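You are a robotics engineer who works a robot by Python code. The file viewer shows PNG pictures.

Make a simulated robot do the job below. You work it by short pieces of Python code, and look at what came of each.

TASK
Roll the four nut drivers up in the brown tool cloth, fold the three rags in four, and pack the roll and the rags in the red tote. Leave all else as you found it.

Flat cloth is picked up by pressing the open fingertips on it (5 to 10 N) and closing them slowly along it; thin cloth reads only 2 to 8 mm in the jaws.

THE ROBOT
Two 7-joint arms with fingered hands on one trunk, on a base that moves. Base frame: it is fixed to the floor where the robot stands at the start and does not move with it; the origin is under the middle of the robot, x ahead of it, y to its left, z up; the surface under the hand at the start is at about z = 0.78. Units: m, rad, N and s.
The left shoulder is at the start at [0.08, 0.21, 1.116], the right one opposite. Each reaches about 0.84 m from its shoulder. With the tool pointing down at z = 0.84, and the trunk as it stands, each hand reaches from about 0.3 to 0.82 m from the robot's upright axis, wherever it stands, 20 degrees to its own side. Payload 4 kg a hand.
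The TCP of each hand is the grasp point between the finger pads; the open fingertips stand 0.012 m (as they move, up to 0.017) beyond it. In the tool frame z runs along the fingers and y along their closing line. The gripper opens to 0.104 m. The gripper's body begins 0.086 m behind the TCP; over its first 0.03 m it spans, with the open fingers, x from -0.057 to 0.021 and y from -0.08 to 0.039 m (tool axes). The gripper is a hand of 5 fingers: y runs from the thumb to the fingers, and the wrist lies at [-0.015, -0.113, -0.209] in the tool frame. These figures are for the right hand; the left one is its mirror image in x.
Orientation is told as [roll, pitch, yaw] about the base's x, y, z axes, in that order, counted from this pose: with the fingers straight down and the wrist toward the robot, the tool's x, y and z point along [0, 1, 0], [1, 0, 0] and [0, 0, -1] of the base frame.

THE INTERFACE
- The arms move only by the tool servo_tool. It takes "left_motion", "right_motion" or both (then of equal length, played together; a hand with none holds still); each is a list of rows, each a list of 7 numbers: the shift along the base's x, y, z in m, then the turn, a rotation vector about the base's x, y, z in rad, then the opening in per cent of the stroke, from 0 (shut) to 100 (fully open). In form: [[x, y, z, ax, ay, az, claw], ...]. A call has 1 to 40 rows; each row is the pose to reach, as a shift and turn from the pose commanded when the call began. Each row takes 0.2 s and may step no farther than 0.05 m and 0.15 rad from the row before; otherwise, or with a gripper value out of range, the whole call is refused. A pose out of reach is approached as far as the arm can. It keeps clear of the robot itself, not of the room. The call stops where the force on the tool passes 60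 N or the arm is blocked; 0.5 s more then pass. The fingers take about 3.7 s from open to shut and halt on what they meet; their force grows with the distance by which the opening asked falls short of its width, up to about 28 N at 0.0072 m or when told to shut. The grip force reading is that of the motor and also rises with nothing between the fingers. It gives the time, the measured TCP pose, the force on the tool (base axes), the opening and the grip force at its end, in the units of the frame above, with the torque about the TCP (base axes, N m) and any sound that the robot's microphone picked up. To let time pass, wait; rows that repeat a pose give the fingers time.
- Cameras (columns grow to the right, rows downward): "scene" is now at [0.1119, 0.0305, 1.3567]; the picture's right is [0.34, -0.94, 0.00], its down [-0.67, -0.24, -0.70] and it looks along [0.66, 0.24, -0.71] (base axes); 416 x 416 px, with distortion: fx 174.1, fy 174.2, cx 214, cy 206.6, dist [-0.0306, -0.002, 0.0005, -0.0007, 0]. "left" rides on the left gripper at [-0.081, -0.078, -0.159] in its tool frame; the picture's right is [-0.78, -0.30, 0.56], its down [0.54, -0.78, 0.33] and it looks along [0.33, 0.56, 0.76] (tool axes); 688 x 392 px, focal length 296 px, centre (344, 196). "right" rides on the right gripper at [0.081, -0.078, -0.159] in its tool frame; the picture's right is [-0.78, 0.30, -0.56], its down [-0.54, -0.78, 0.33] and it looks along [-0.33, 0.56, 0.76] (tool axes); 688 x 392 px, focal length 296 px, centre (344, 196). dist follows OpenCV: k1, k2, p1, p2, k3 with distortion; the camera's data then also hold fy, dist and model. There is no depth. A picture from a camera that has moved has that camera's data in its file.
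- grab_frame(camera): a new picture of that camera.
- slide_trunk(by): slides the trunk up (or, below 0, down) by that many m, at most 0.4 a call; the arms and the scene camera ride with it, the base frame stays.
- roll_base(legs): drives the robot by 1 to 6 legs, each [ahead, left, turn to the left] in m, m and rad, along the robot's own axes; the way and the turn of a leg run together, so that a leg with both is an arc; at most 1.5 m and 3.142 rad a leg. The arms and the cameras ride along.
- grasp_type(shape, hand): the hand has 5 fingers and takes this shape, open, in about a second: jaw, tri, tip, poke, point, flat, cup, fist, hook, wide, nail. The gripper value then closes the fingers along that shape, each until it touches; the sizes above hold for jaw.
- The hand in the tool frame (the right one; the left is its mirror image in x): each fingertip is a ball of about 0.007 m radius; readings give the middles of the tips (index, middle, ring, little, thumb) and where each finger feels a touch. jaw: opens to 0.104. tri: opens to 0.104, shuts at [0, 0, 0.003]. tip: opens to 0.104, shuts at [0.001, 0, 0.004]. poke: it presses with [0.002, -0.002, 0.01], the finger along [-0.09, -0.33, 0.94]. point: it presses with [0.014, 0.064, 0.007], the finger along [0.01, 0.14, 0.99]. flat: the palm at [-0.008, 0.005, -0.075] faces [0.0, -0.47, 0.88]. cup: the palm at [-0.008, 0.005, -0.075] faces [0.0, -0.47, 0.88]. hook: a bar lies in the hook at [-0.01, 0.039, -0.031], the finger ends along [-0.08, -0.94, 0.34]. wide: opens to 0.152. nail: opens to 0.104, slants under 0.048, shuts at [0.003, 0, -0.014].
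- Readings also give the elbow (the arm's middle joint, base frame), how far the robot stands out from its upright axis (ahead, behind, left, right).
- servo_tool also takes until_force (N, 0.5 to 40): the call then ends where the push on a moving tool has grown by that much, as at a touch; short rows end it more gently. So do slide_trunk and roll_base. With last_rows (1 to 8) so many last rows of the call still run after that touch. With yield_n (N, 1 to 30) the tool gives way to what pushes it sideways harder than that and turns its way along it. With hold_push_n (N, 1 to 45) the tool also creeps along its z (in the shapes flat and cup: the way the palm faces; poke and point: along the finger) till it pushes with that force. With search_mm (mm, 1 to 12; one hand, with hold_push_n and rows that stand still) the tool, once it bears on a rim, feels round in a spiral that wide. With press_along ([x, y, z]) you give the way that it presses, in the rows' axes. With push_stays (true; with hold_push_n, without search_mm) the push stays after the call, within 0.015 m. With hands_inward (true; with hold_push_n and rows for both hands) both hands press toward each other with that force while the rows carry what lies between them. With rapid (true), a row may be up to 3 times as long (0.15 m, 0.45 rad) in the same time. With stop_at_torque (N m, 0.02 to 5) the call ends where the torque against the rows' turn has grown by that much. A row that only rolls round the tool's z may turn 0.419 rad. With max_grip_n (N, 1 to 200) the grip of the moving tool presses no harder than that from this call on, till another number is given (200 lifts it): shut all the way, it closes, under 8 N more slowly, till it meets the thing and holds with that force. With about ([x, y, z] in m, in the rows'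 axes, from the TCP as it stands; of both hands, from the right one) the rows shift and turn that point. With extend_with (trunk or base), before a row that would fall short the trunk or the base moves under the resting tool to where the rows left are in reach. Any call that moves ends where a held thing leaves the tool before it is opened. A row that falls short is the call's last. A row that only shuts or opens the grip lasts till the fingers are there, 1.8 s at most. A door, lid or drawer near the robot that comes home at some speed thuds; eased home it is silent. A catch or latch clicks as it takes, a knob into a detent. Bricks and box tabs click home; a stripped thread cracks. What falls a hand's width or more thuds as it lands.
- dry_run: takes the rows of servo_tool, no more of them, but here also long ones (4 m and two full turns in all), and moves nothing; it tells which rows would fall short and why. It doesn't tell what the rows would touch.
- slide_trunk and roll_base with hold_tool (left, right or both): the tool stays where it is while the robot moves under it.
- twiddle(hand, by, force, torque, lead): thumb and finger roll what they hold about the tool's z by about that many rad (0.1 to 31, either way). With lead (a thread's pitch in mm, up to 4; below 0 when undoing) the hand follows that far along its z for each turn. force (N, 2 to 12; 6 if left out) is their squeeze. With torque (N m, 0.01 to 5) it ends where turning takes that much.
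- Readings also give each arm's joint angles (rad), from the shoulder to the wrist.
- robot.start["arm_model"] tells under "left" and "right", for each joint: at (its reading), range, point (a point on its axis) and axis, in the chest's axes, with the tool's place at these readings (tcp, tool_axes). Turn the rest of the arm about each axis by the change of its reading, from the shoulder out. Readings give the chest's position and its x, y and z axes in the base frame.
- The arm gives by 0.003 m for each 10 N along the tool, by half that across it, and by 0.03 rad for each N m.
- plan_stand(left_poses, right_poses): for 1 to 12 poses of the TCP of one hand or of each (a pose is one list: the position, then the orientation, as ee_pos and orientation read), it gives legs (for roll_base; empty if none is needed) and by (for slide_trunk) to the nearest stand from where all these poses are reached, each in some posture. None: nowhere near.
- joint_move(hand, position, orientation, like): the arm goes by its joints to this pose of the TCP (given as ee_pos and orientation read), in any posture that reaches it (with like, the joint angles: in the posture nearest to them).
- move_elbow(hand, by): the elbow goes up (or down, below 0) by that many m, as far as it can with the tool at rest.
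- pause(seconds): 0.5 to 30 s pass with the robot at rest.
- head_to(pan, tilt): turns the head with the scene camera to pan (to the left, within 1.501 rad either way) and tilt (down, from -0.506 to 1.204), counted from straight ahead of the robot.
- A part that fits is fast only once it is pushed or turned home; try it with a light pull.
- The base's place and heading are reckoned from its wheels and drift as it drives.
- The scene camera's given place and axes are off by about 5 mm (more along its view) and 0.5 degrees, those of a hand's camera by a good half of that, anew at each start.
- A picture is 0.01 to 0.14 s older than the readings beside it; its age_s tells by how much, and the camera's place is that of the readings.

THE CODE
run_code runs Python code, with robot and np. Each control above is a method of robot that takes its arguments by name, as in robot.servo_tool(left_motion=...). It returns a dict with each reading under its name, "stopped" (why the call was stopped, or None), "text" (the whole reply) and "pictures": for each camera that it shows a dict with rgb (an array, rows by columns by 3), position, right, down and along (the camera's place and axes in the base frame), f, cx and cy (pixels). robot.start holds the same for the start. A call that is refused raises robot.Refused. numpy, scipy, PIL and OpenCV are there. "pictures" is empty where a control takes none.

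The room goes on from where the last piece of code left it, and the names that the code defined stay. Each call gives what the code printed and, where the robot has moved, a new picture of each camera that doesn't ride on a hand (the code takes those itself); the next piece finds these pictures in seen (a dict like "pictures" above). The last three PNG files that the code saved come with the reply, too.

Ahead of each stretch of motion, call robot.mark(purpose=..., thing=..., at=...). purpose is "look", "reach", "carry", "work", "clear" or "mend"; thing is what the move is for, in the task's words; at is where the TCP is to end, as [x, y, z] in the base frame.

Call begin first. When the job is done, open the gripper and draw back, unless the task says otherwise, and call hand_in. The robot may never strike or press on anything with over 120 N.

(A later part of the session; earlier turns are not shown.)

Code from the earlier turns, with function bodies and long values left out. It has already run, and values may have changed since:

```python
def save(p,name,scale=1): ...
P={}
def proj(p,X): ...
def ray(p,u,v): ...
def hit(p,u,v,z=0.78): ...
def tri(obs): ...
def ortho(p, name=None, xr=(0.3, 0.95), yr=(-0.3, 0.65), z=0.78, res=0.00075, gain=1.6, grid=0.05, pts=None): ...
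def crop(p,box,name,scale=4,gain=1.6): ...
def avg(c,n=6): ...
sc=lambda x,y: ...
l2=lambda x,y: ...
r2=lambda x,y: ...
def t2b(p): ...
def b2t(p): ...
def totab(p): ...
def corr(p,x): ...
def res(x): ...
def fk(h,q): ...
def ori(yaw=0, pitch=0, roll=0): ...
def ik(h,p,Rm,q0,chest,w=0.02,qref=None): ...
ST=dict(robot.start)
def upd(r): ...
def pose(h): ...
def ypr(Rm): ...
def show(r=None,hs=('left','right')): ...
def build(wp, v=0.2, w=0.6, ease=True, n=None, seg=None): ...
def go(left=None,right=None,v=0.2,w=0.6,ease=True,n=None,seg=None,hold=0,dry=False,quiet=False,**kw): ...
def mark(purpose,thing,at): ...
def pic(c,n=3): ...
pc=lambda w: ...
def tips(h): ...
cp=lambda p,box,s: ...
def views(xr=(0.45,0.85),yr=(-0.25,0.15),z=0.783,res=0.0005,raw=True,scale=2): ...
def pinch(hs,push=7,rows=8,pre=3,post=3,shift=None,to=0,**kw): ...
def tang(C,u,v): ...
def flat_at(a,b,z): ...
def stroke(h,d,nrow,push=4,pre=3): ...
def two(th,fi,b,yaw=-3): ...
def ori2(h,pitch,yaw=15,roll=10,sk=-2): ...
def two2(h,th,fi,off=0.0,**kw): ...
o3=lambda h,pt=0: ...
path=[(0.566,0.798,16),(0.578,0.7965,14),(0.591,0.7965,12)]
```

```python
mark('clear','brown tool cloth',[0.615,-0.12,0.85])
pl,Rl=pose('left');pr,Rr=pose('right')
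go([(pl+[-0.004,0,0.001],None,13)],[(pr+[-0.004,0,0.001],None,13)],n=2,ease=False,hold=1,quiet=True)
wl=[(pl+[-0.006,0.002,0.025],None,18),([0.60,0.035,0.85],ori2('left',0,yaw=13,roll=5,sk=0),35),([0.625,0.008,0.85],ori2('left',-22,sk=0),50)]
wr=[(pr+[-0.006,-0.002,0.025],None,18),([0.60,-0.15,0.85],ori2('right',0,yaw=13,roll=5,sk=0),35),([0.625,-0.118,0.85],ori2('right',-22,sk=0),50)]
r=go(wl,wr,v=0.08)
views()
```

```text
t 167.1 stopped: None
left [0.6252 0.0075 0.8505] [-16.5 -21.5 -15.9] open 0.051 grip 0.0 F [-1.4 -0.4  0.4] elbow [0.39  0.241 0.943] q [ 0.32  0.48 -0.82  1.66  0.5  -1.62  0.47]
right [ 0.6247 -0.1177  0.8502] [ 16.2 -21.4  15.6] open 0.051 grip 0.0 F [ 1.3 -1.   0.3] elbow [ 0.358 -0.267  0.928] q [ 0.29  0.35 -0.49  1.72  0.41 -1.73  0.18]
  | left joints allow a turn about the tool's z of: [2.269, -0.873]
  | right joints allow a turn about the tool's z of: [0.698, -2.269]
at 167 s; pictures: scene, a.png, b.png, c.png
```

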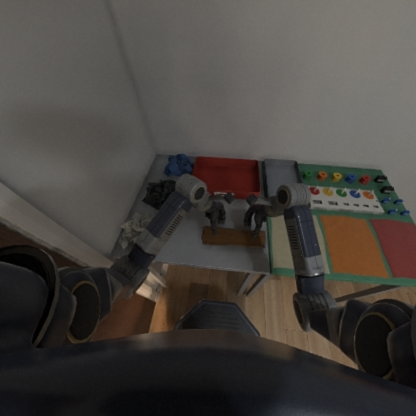

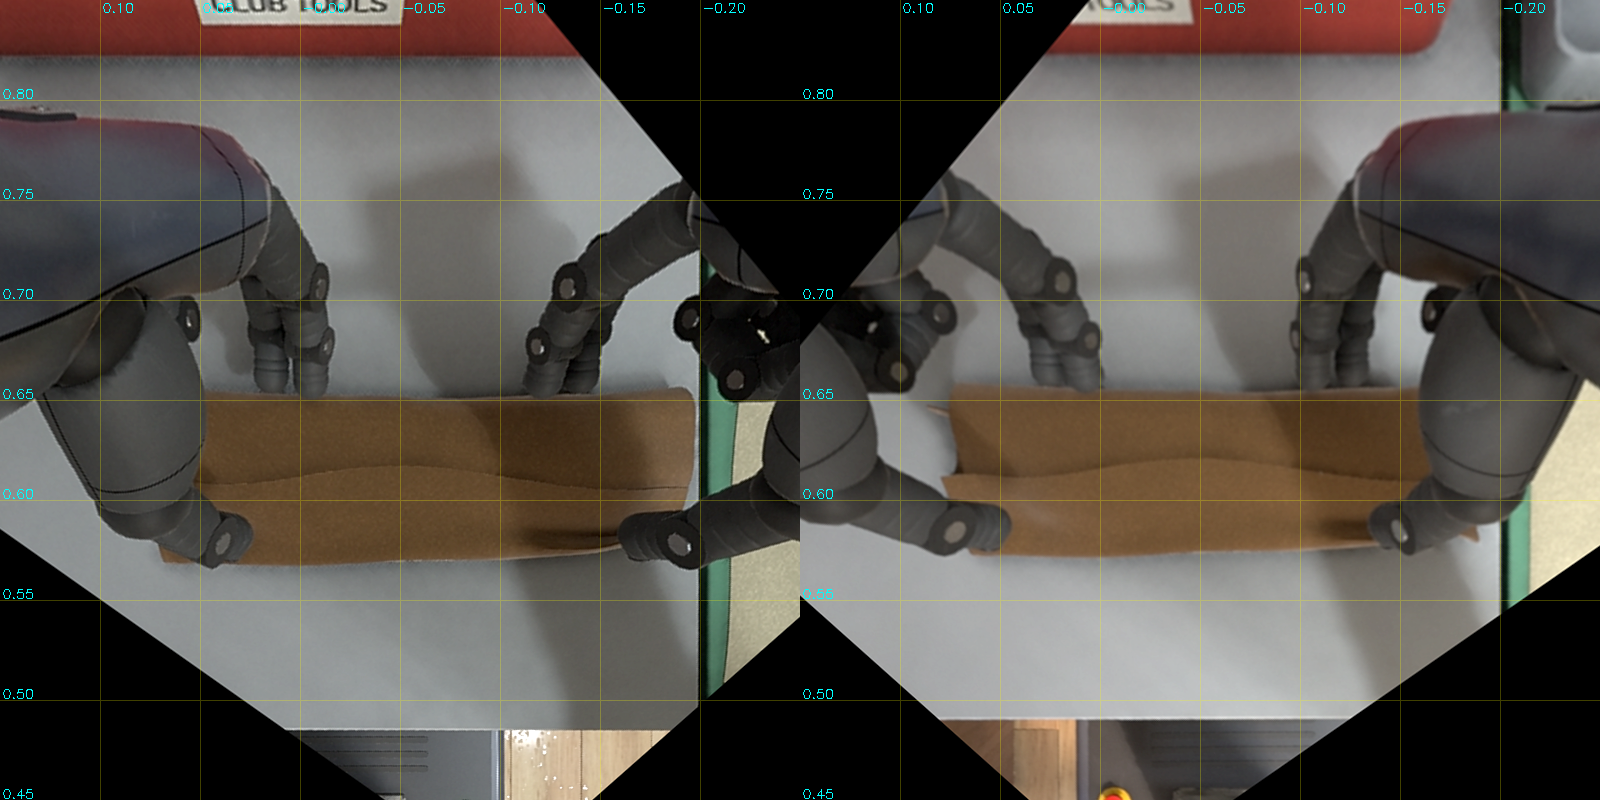

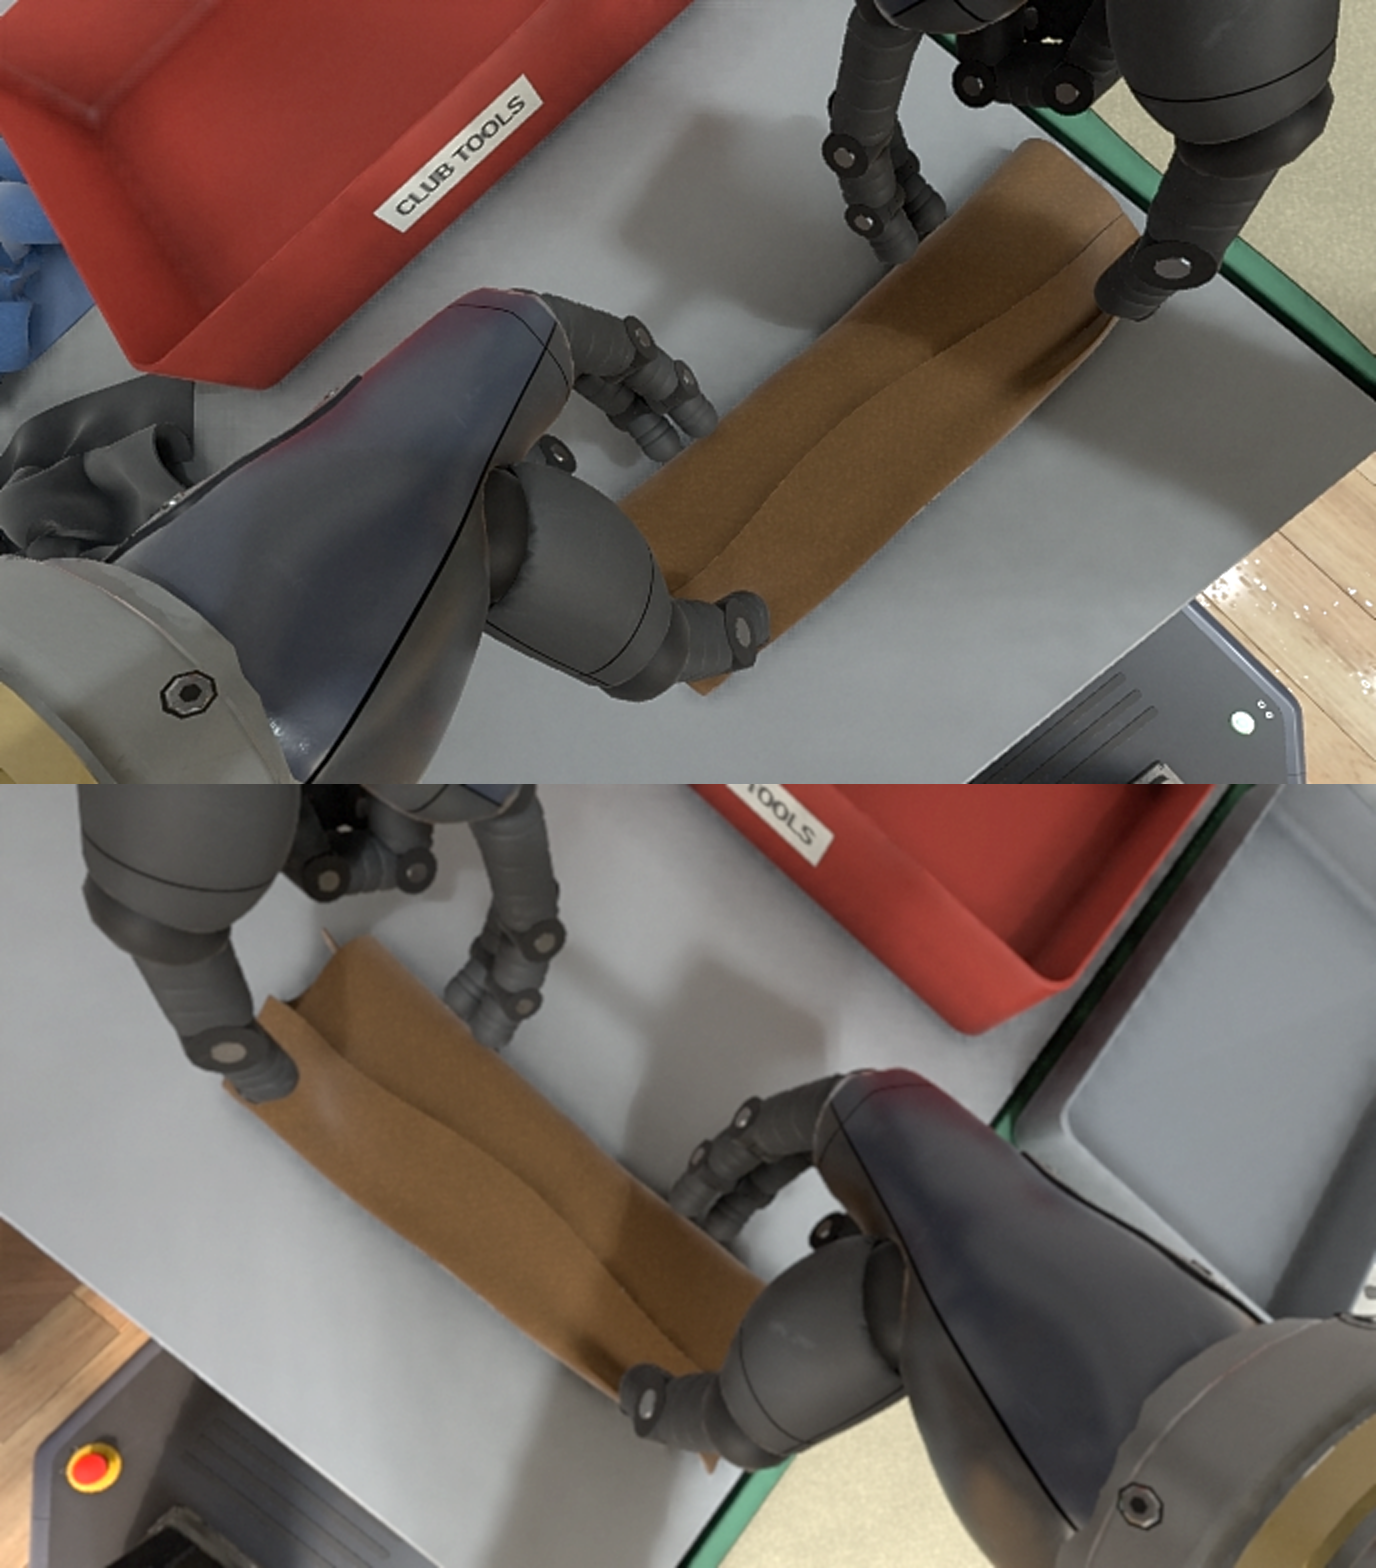

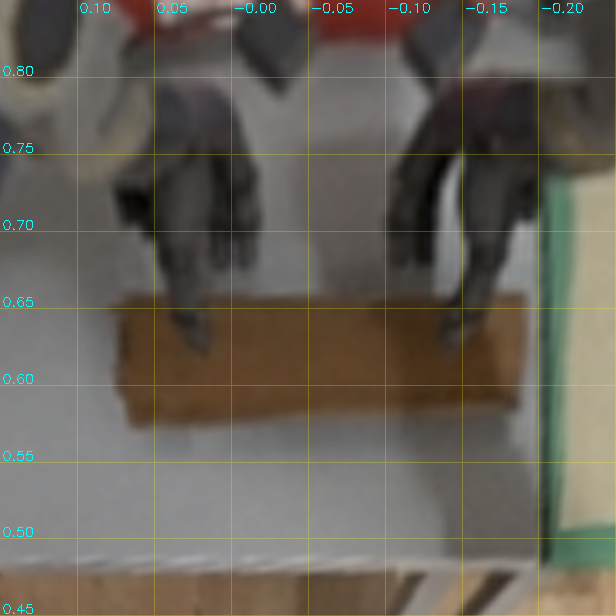

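```python
def byf(h,pt,Rm,c):
    # pose that puts the middle of index and middle tips at pt (tri shape, opening c)
    y=0.104*c/200+0.0075
    return (np.array(pt)-Rm@np.array([0,y,0.0036]),Rm,c)
mark('work','brown tool cloth',[0.575,-0.16,0.82])
oL=ori2('left',-24,yaw=11,roll=3,sk=0);oR=ori2('right',-24,yaw=11,roll=3,sk=0)
path=[(0.632,0.822),(0.628,0.802),(0.615,0.7995),(0.600,0.802)]
r=go([byf('left',(a,0.044,z),oL,50) for a,z in path],[byf('right',(a,-0.157,z),oR,50) for a,z in path],v=np.array([0.07,0.04,0.025,0.025]))
print(tips('left')[:2],tips('right')[:2])
views()
```

```text
t 169.9 stopped: None
left [0.571  0.0503 0.8177] [-11.8 -23.2  -7.9] open 0.051 grip 0.0 F [ 1.  -0.5  0.2] elbow [0.319 0.229 0.921] q [ 0.52  0.23 -0.95  1.82  0.24 -1.69  0.37]
right [ 0.5715 -0.1643  0.8184] [ 12.1 -23.7   8.1] open 0.0513 grip 0.0 F [2.1 0.3 0.5] elbow [ 0.293 -0.251  0.916] q [ 0.43  0.13 -0.55  1.86  0.2  -1.74  0.04]
  | left joints allow a turn about the tool's z of: [3.491, -0.698]
  | right joints allow a turn about the tool's z of: [0.873, -3.316]
[[0.5977 0.0351 0.8021]
 [0.6005 0.0526 0.7997]] [[ 0.5981 -0.1495  0.8029]
 [ 0.6009 -0.1663  0.8006]]
at 170 s; pictures: scene, a.png, b.png, c.png
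```

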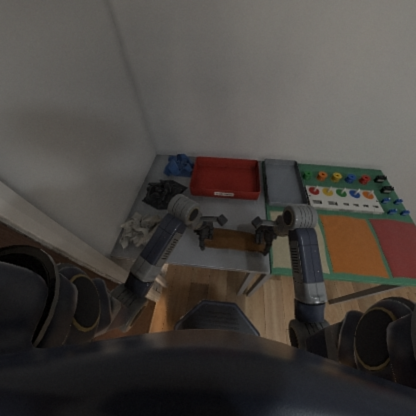

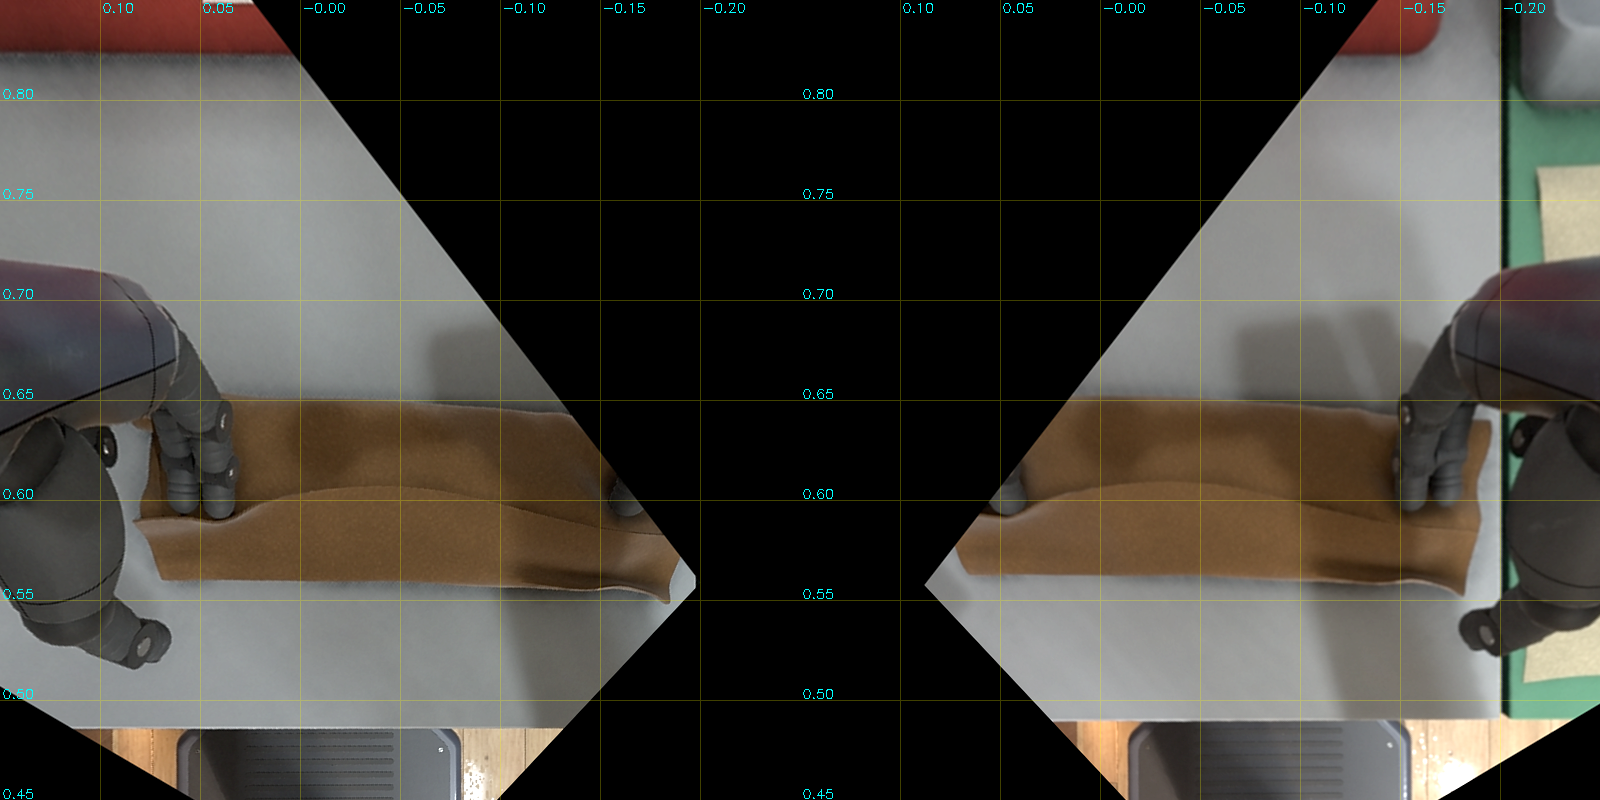

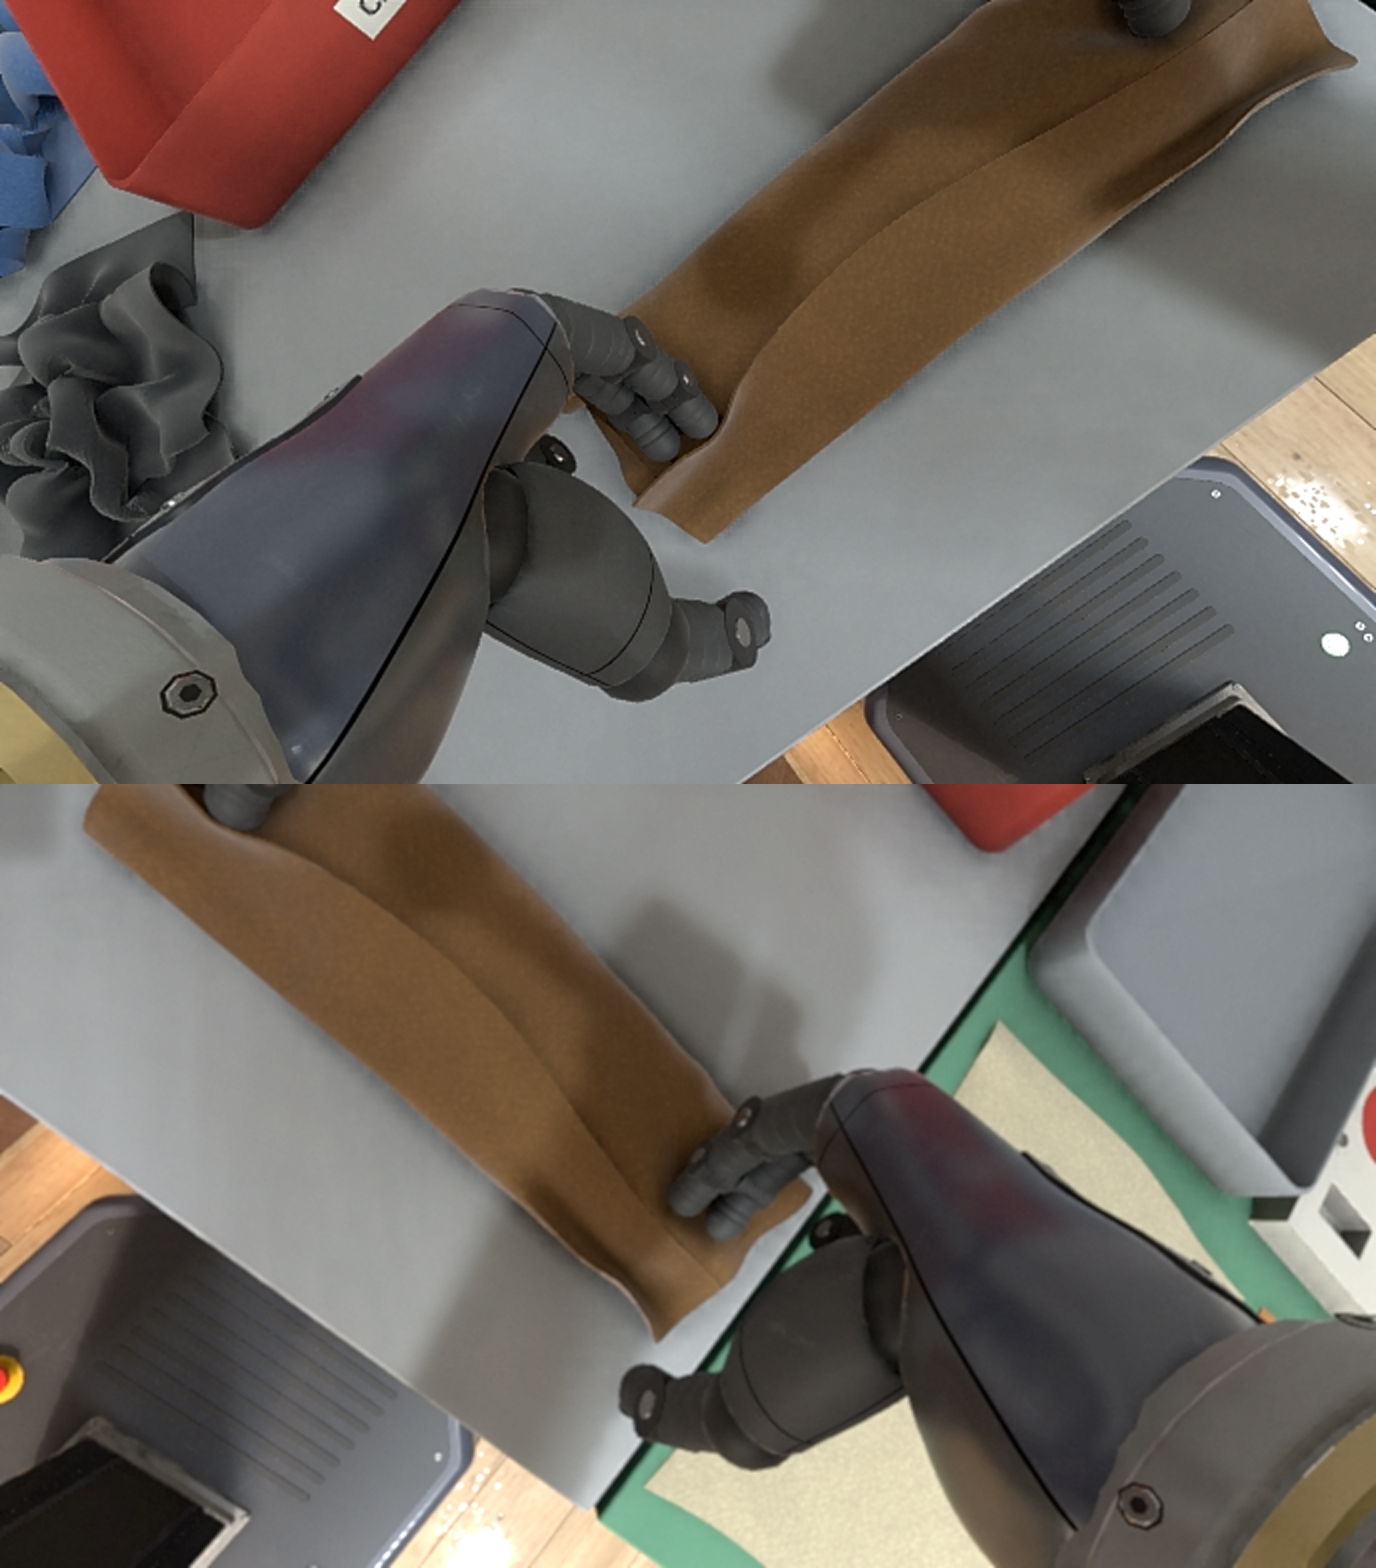

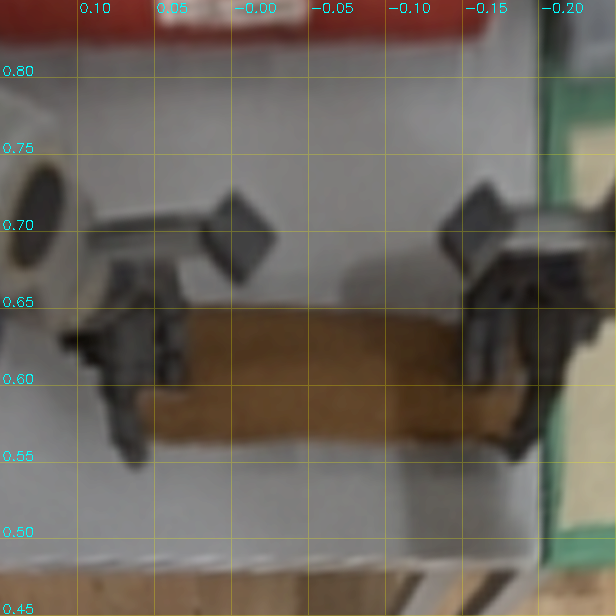

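```python
pic('left',6);pic('right',6)
crop(P['left'],(270,150,430,300),'a.png',7,gain=2.2);crop(P['right'],(20,0,220,110),'b.png',6,gain=2.2)
```

```text
at 170 s; pictures: a.png, b.png
```

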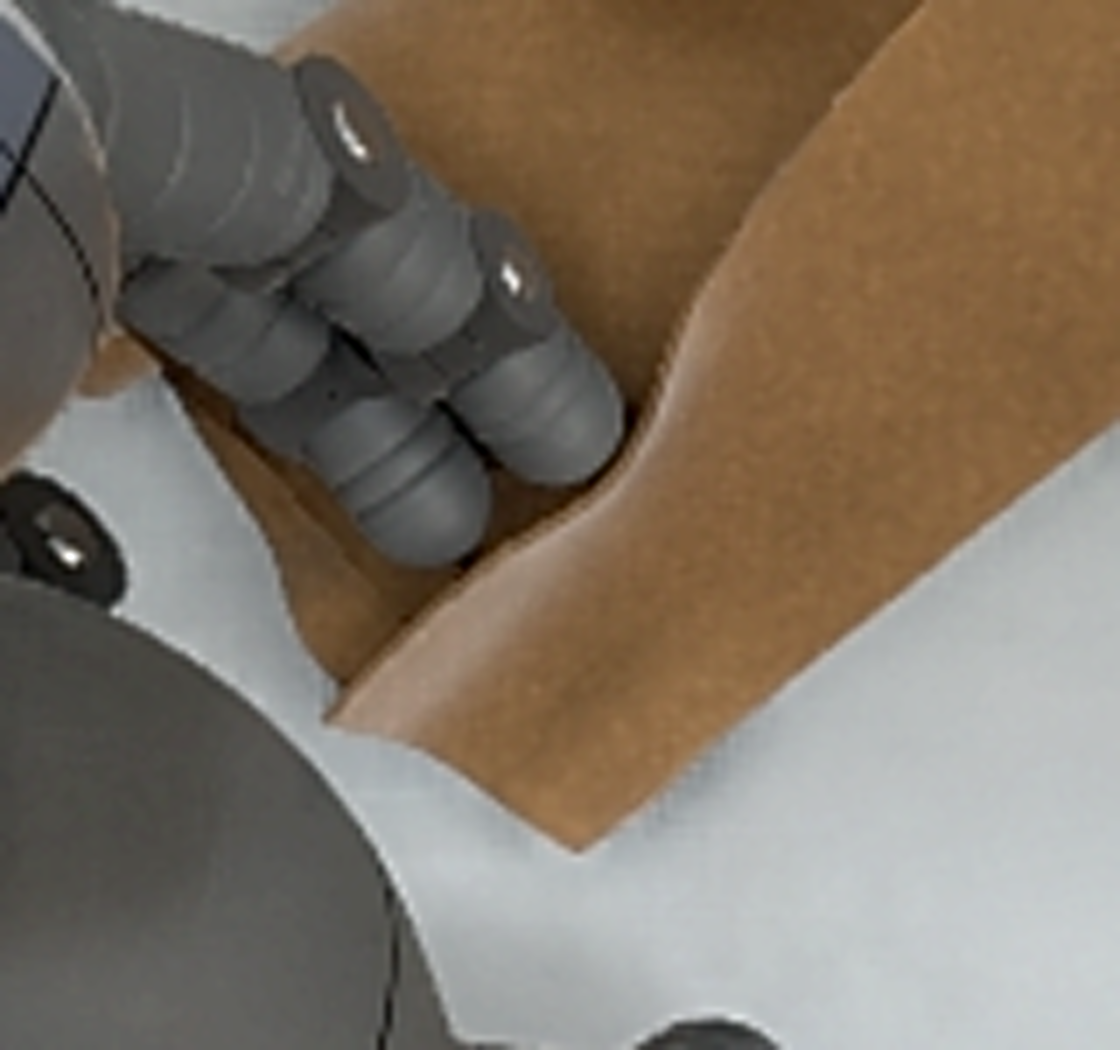

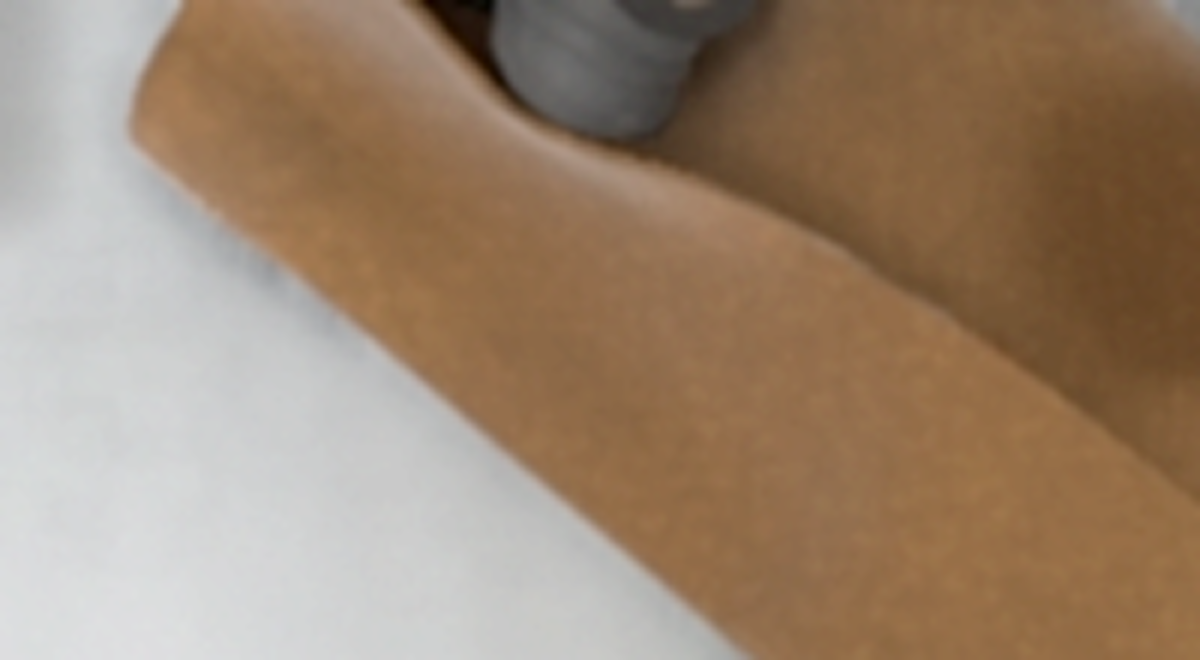

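```python
oL2=ori2('left',-6,yaw=11,roll=3,sk=0)
wl=[byf('left',(0.598,0.044,0.801),ori2('left',-12,yaw=11,roll=3,sk=0),26),byf('left',(0.596,0.044,0.801),oL2,12),byf('left',(0.595,0.044,0.801),oL2,0)]
wr=[byf('right',(0.605,-0.157,0.812),oR,50),byf('right',(0.612,-0.157,0.822),oR,45),byf('right',(0.615,-0.155,0.824),oR,45)]
r=go(wl,wr,seg=[0.9,0.6,0.6],ease=False,hold=3,max_grip_n=14)
print(ST['left_fingertips'])
r=go([([0.575,0.046,0.822],None,0),([0.555,0.046,0.828],None,0)],v=0.04)
views()
```

```text
t 173.2 stopped: None
left [0.5883 0.0461 0.8059] [-10.9  -6.4  -3.9] open 0.0 grip 14.0 F [-2.2 -1.2 -0.5] elbow [0.238 0.18  0.918] q [ 0.59 -0.08 -0.94  1.92 -0.09 -1.33  0.16]
right [ 0.5887 -0.1613  0.8393] [ 12.2 -23.3   8. ] open 0.0467 grip 0.1 F [-0.7  0.7  1. ] elbow [ 0.321 -0.263  0.92 ] q [ 0.4   0.23 -0.55  1.85  0.25 -1.79  0.1 ]
  | left_mean force: [-2.04, -1.6, -0.4]
  | right_mean force: [-0.77, 0.5, 1.06]
  | left joints allow a turn about the tool's z of: [3.84, -1.047]
  | right joints allow a turn about the tool's z of: [0.698, -3.316]
[[-0.0096, 0.0007, 0.0032], [0.0082, 0.0024, 0.0047], [0.0247, -0.0075, -0.0577], [0.0359, -0.0076, -0.064], [0.0007, -0.0079, 0.0042]]
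t 175.2 stopped: None
left [0.5548 0.0461 0.8278] [-10.9  -6.3  -3.9] open 0.0 grip 13.8 F [ 0.5 -0.7 -1.5] elbow [0.202 0.153 0.927] q [ 0.62 -0.23 -0.95  2.06 -0.17 -1.38  0.08]
  | left joints allow a turn about the tool's z of: [4.014, -0.873]
at 176 s; pictures: scene, a.png, b.png, c.png
```

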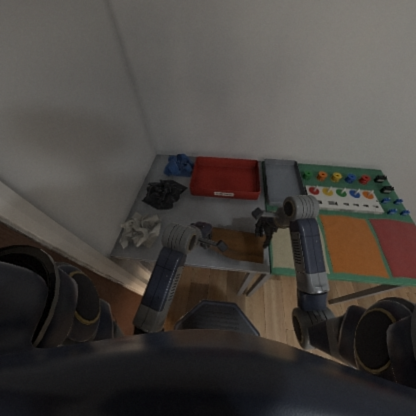

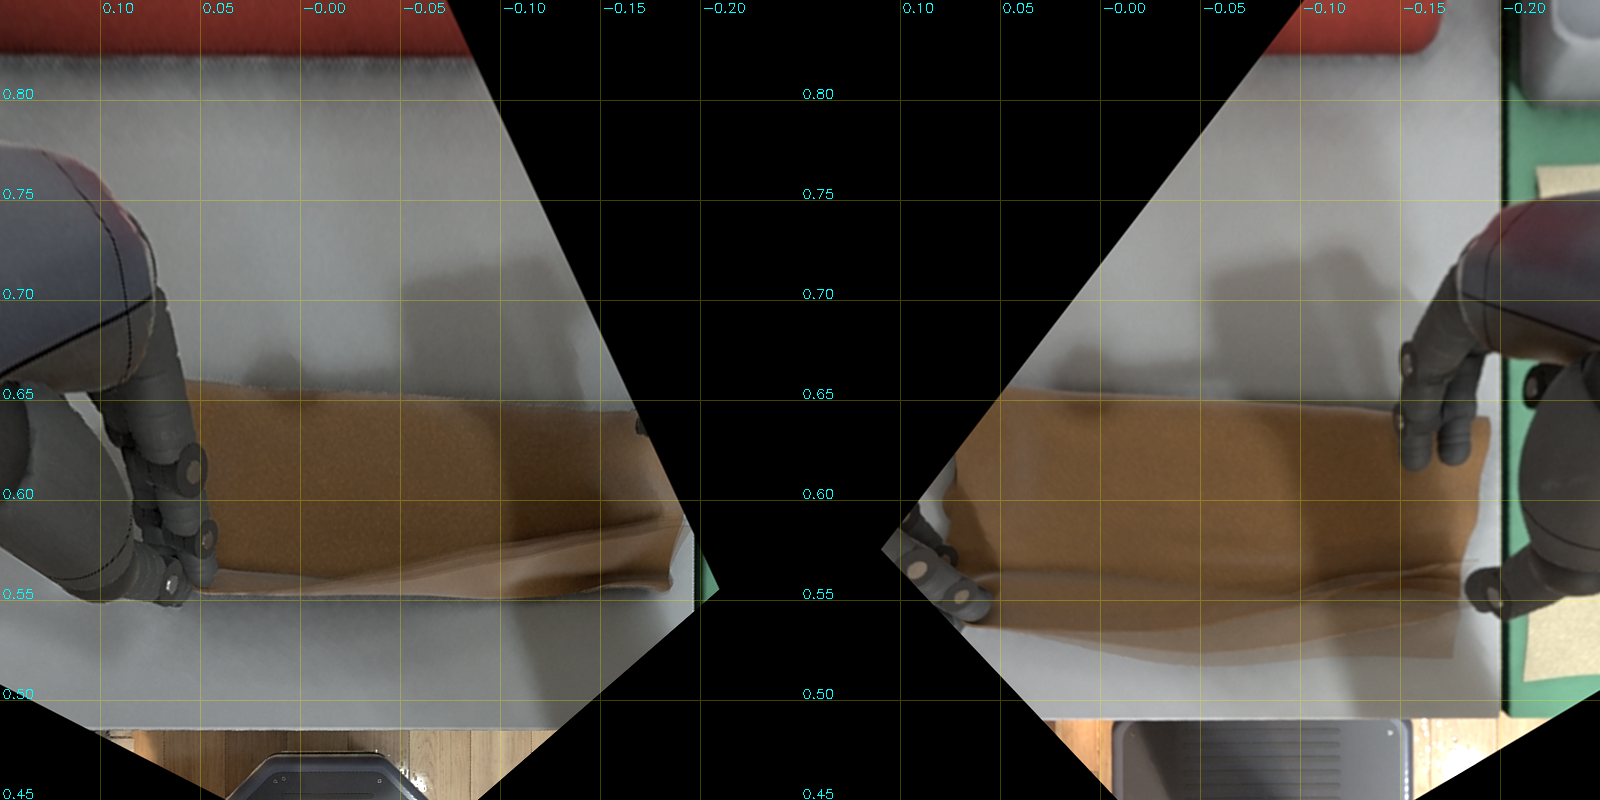

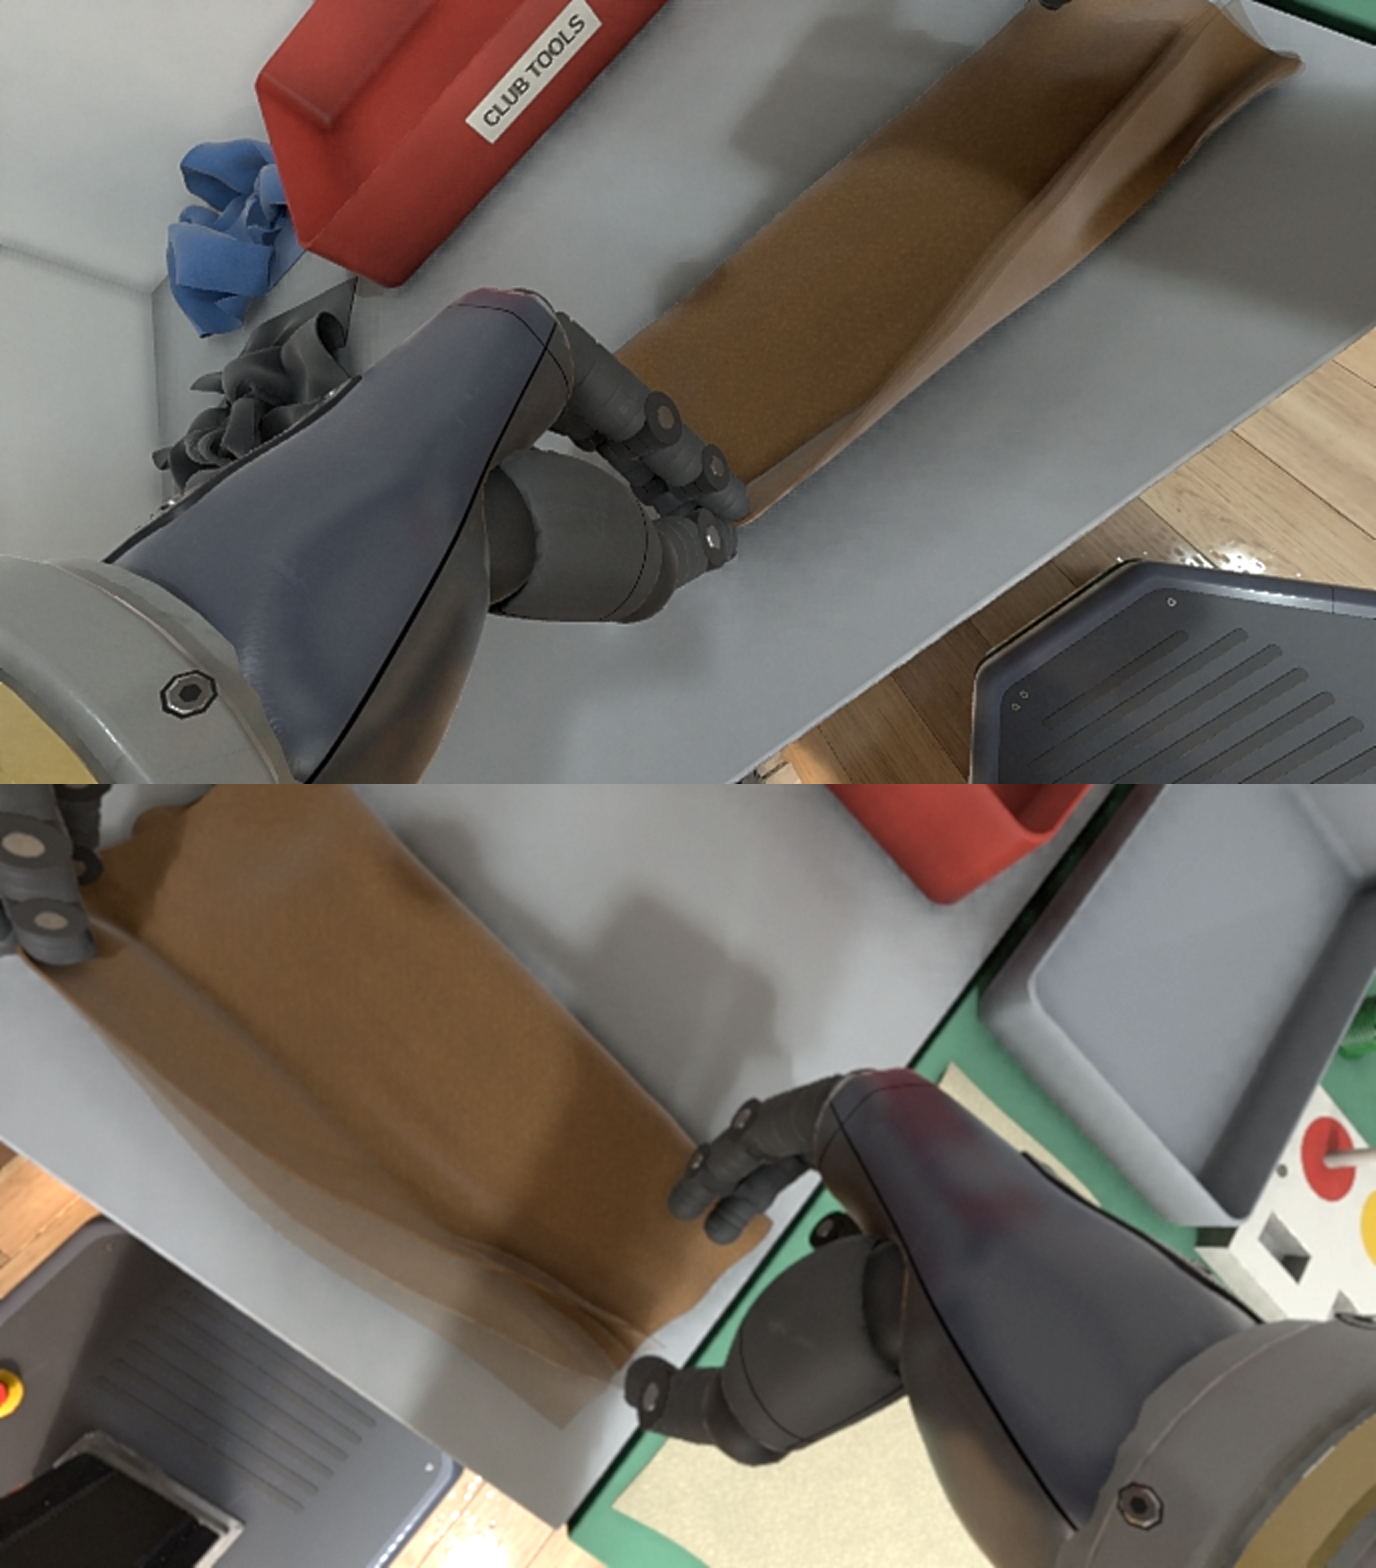

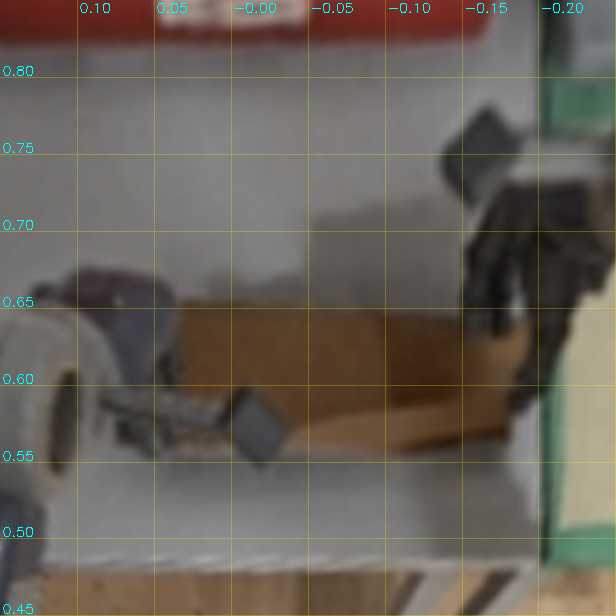

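```python
mark('work','brown tool cloth',[0.53,0.046,0.802])
r=go([([0.538,0.046,0.815],ori2('left',-12,yaw=11,roll=3,sk=0),0),([0.530,0.046,0.803],ori2('left',-18,yaw=11,roll=3,sk=0),0)],v=0.04)
mark('clear','brown tool cloth',[0.60,0.005,0.85])
r=go([([0.528,0.046,0.805],None,16)],n=2,ease=False,hold=1,quiet=True)
wl=[([0.53,0.046,0.835],None,30),([0.61,0.006,0.85],ori2('left',-18,sk=0),75)]
wr=[([0.592,-0.158,0.845],None,50),([0.61,-0.118,0.85],ori2('right',-18,sk=0),75)]
r=go(wl,wr,v=0.09)
views()
```

```text
t 177.8 stopped: None
left [0.5303 0.0465 0.8025] [-11.7 -17.4  -6.4] open 0.0 grip 13.9 F [ 1.5 -1.4  0.2] elbow [0.221 0.165 0.921] q [ 0.65 -0.16 -0.97  1.98 -0.07 -1.54  0.13]
  | left joints allow a turn about the tool's z of: [3.84, -0.873]
t 182.2 stopped: None
left [0.6104 0.0058 0.8504] [-15.6 -17.5 -15.4] open 0.0792 grip 0.2 F [-0.6 -0.9  0.2] elbow [0.367 0.245 0.935] q [ 0.43  0.4  -0.94  1.77  0.44 -1.58  0.49]
right [ 0.6092 -0.1183  0.8492] [ 15.4 -17.5  14.5] open 0.0771 grip 0.0 F [ 0.9  0.4 -0.3] elbow [ 0.328 -0.261  0.921] q [ 0.34  0.25 -0.53  1.83  0.35 -1.68  0.16]
  | left joints allow a turn about the tool's z of: [3.316, -0.873]
  | right joints allow a turn about the tool's z of: [0.873, -3.316]
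at 182 s; pictures: scene, a.png, b.png, c.png
```

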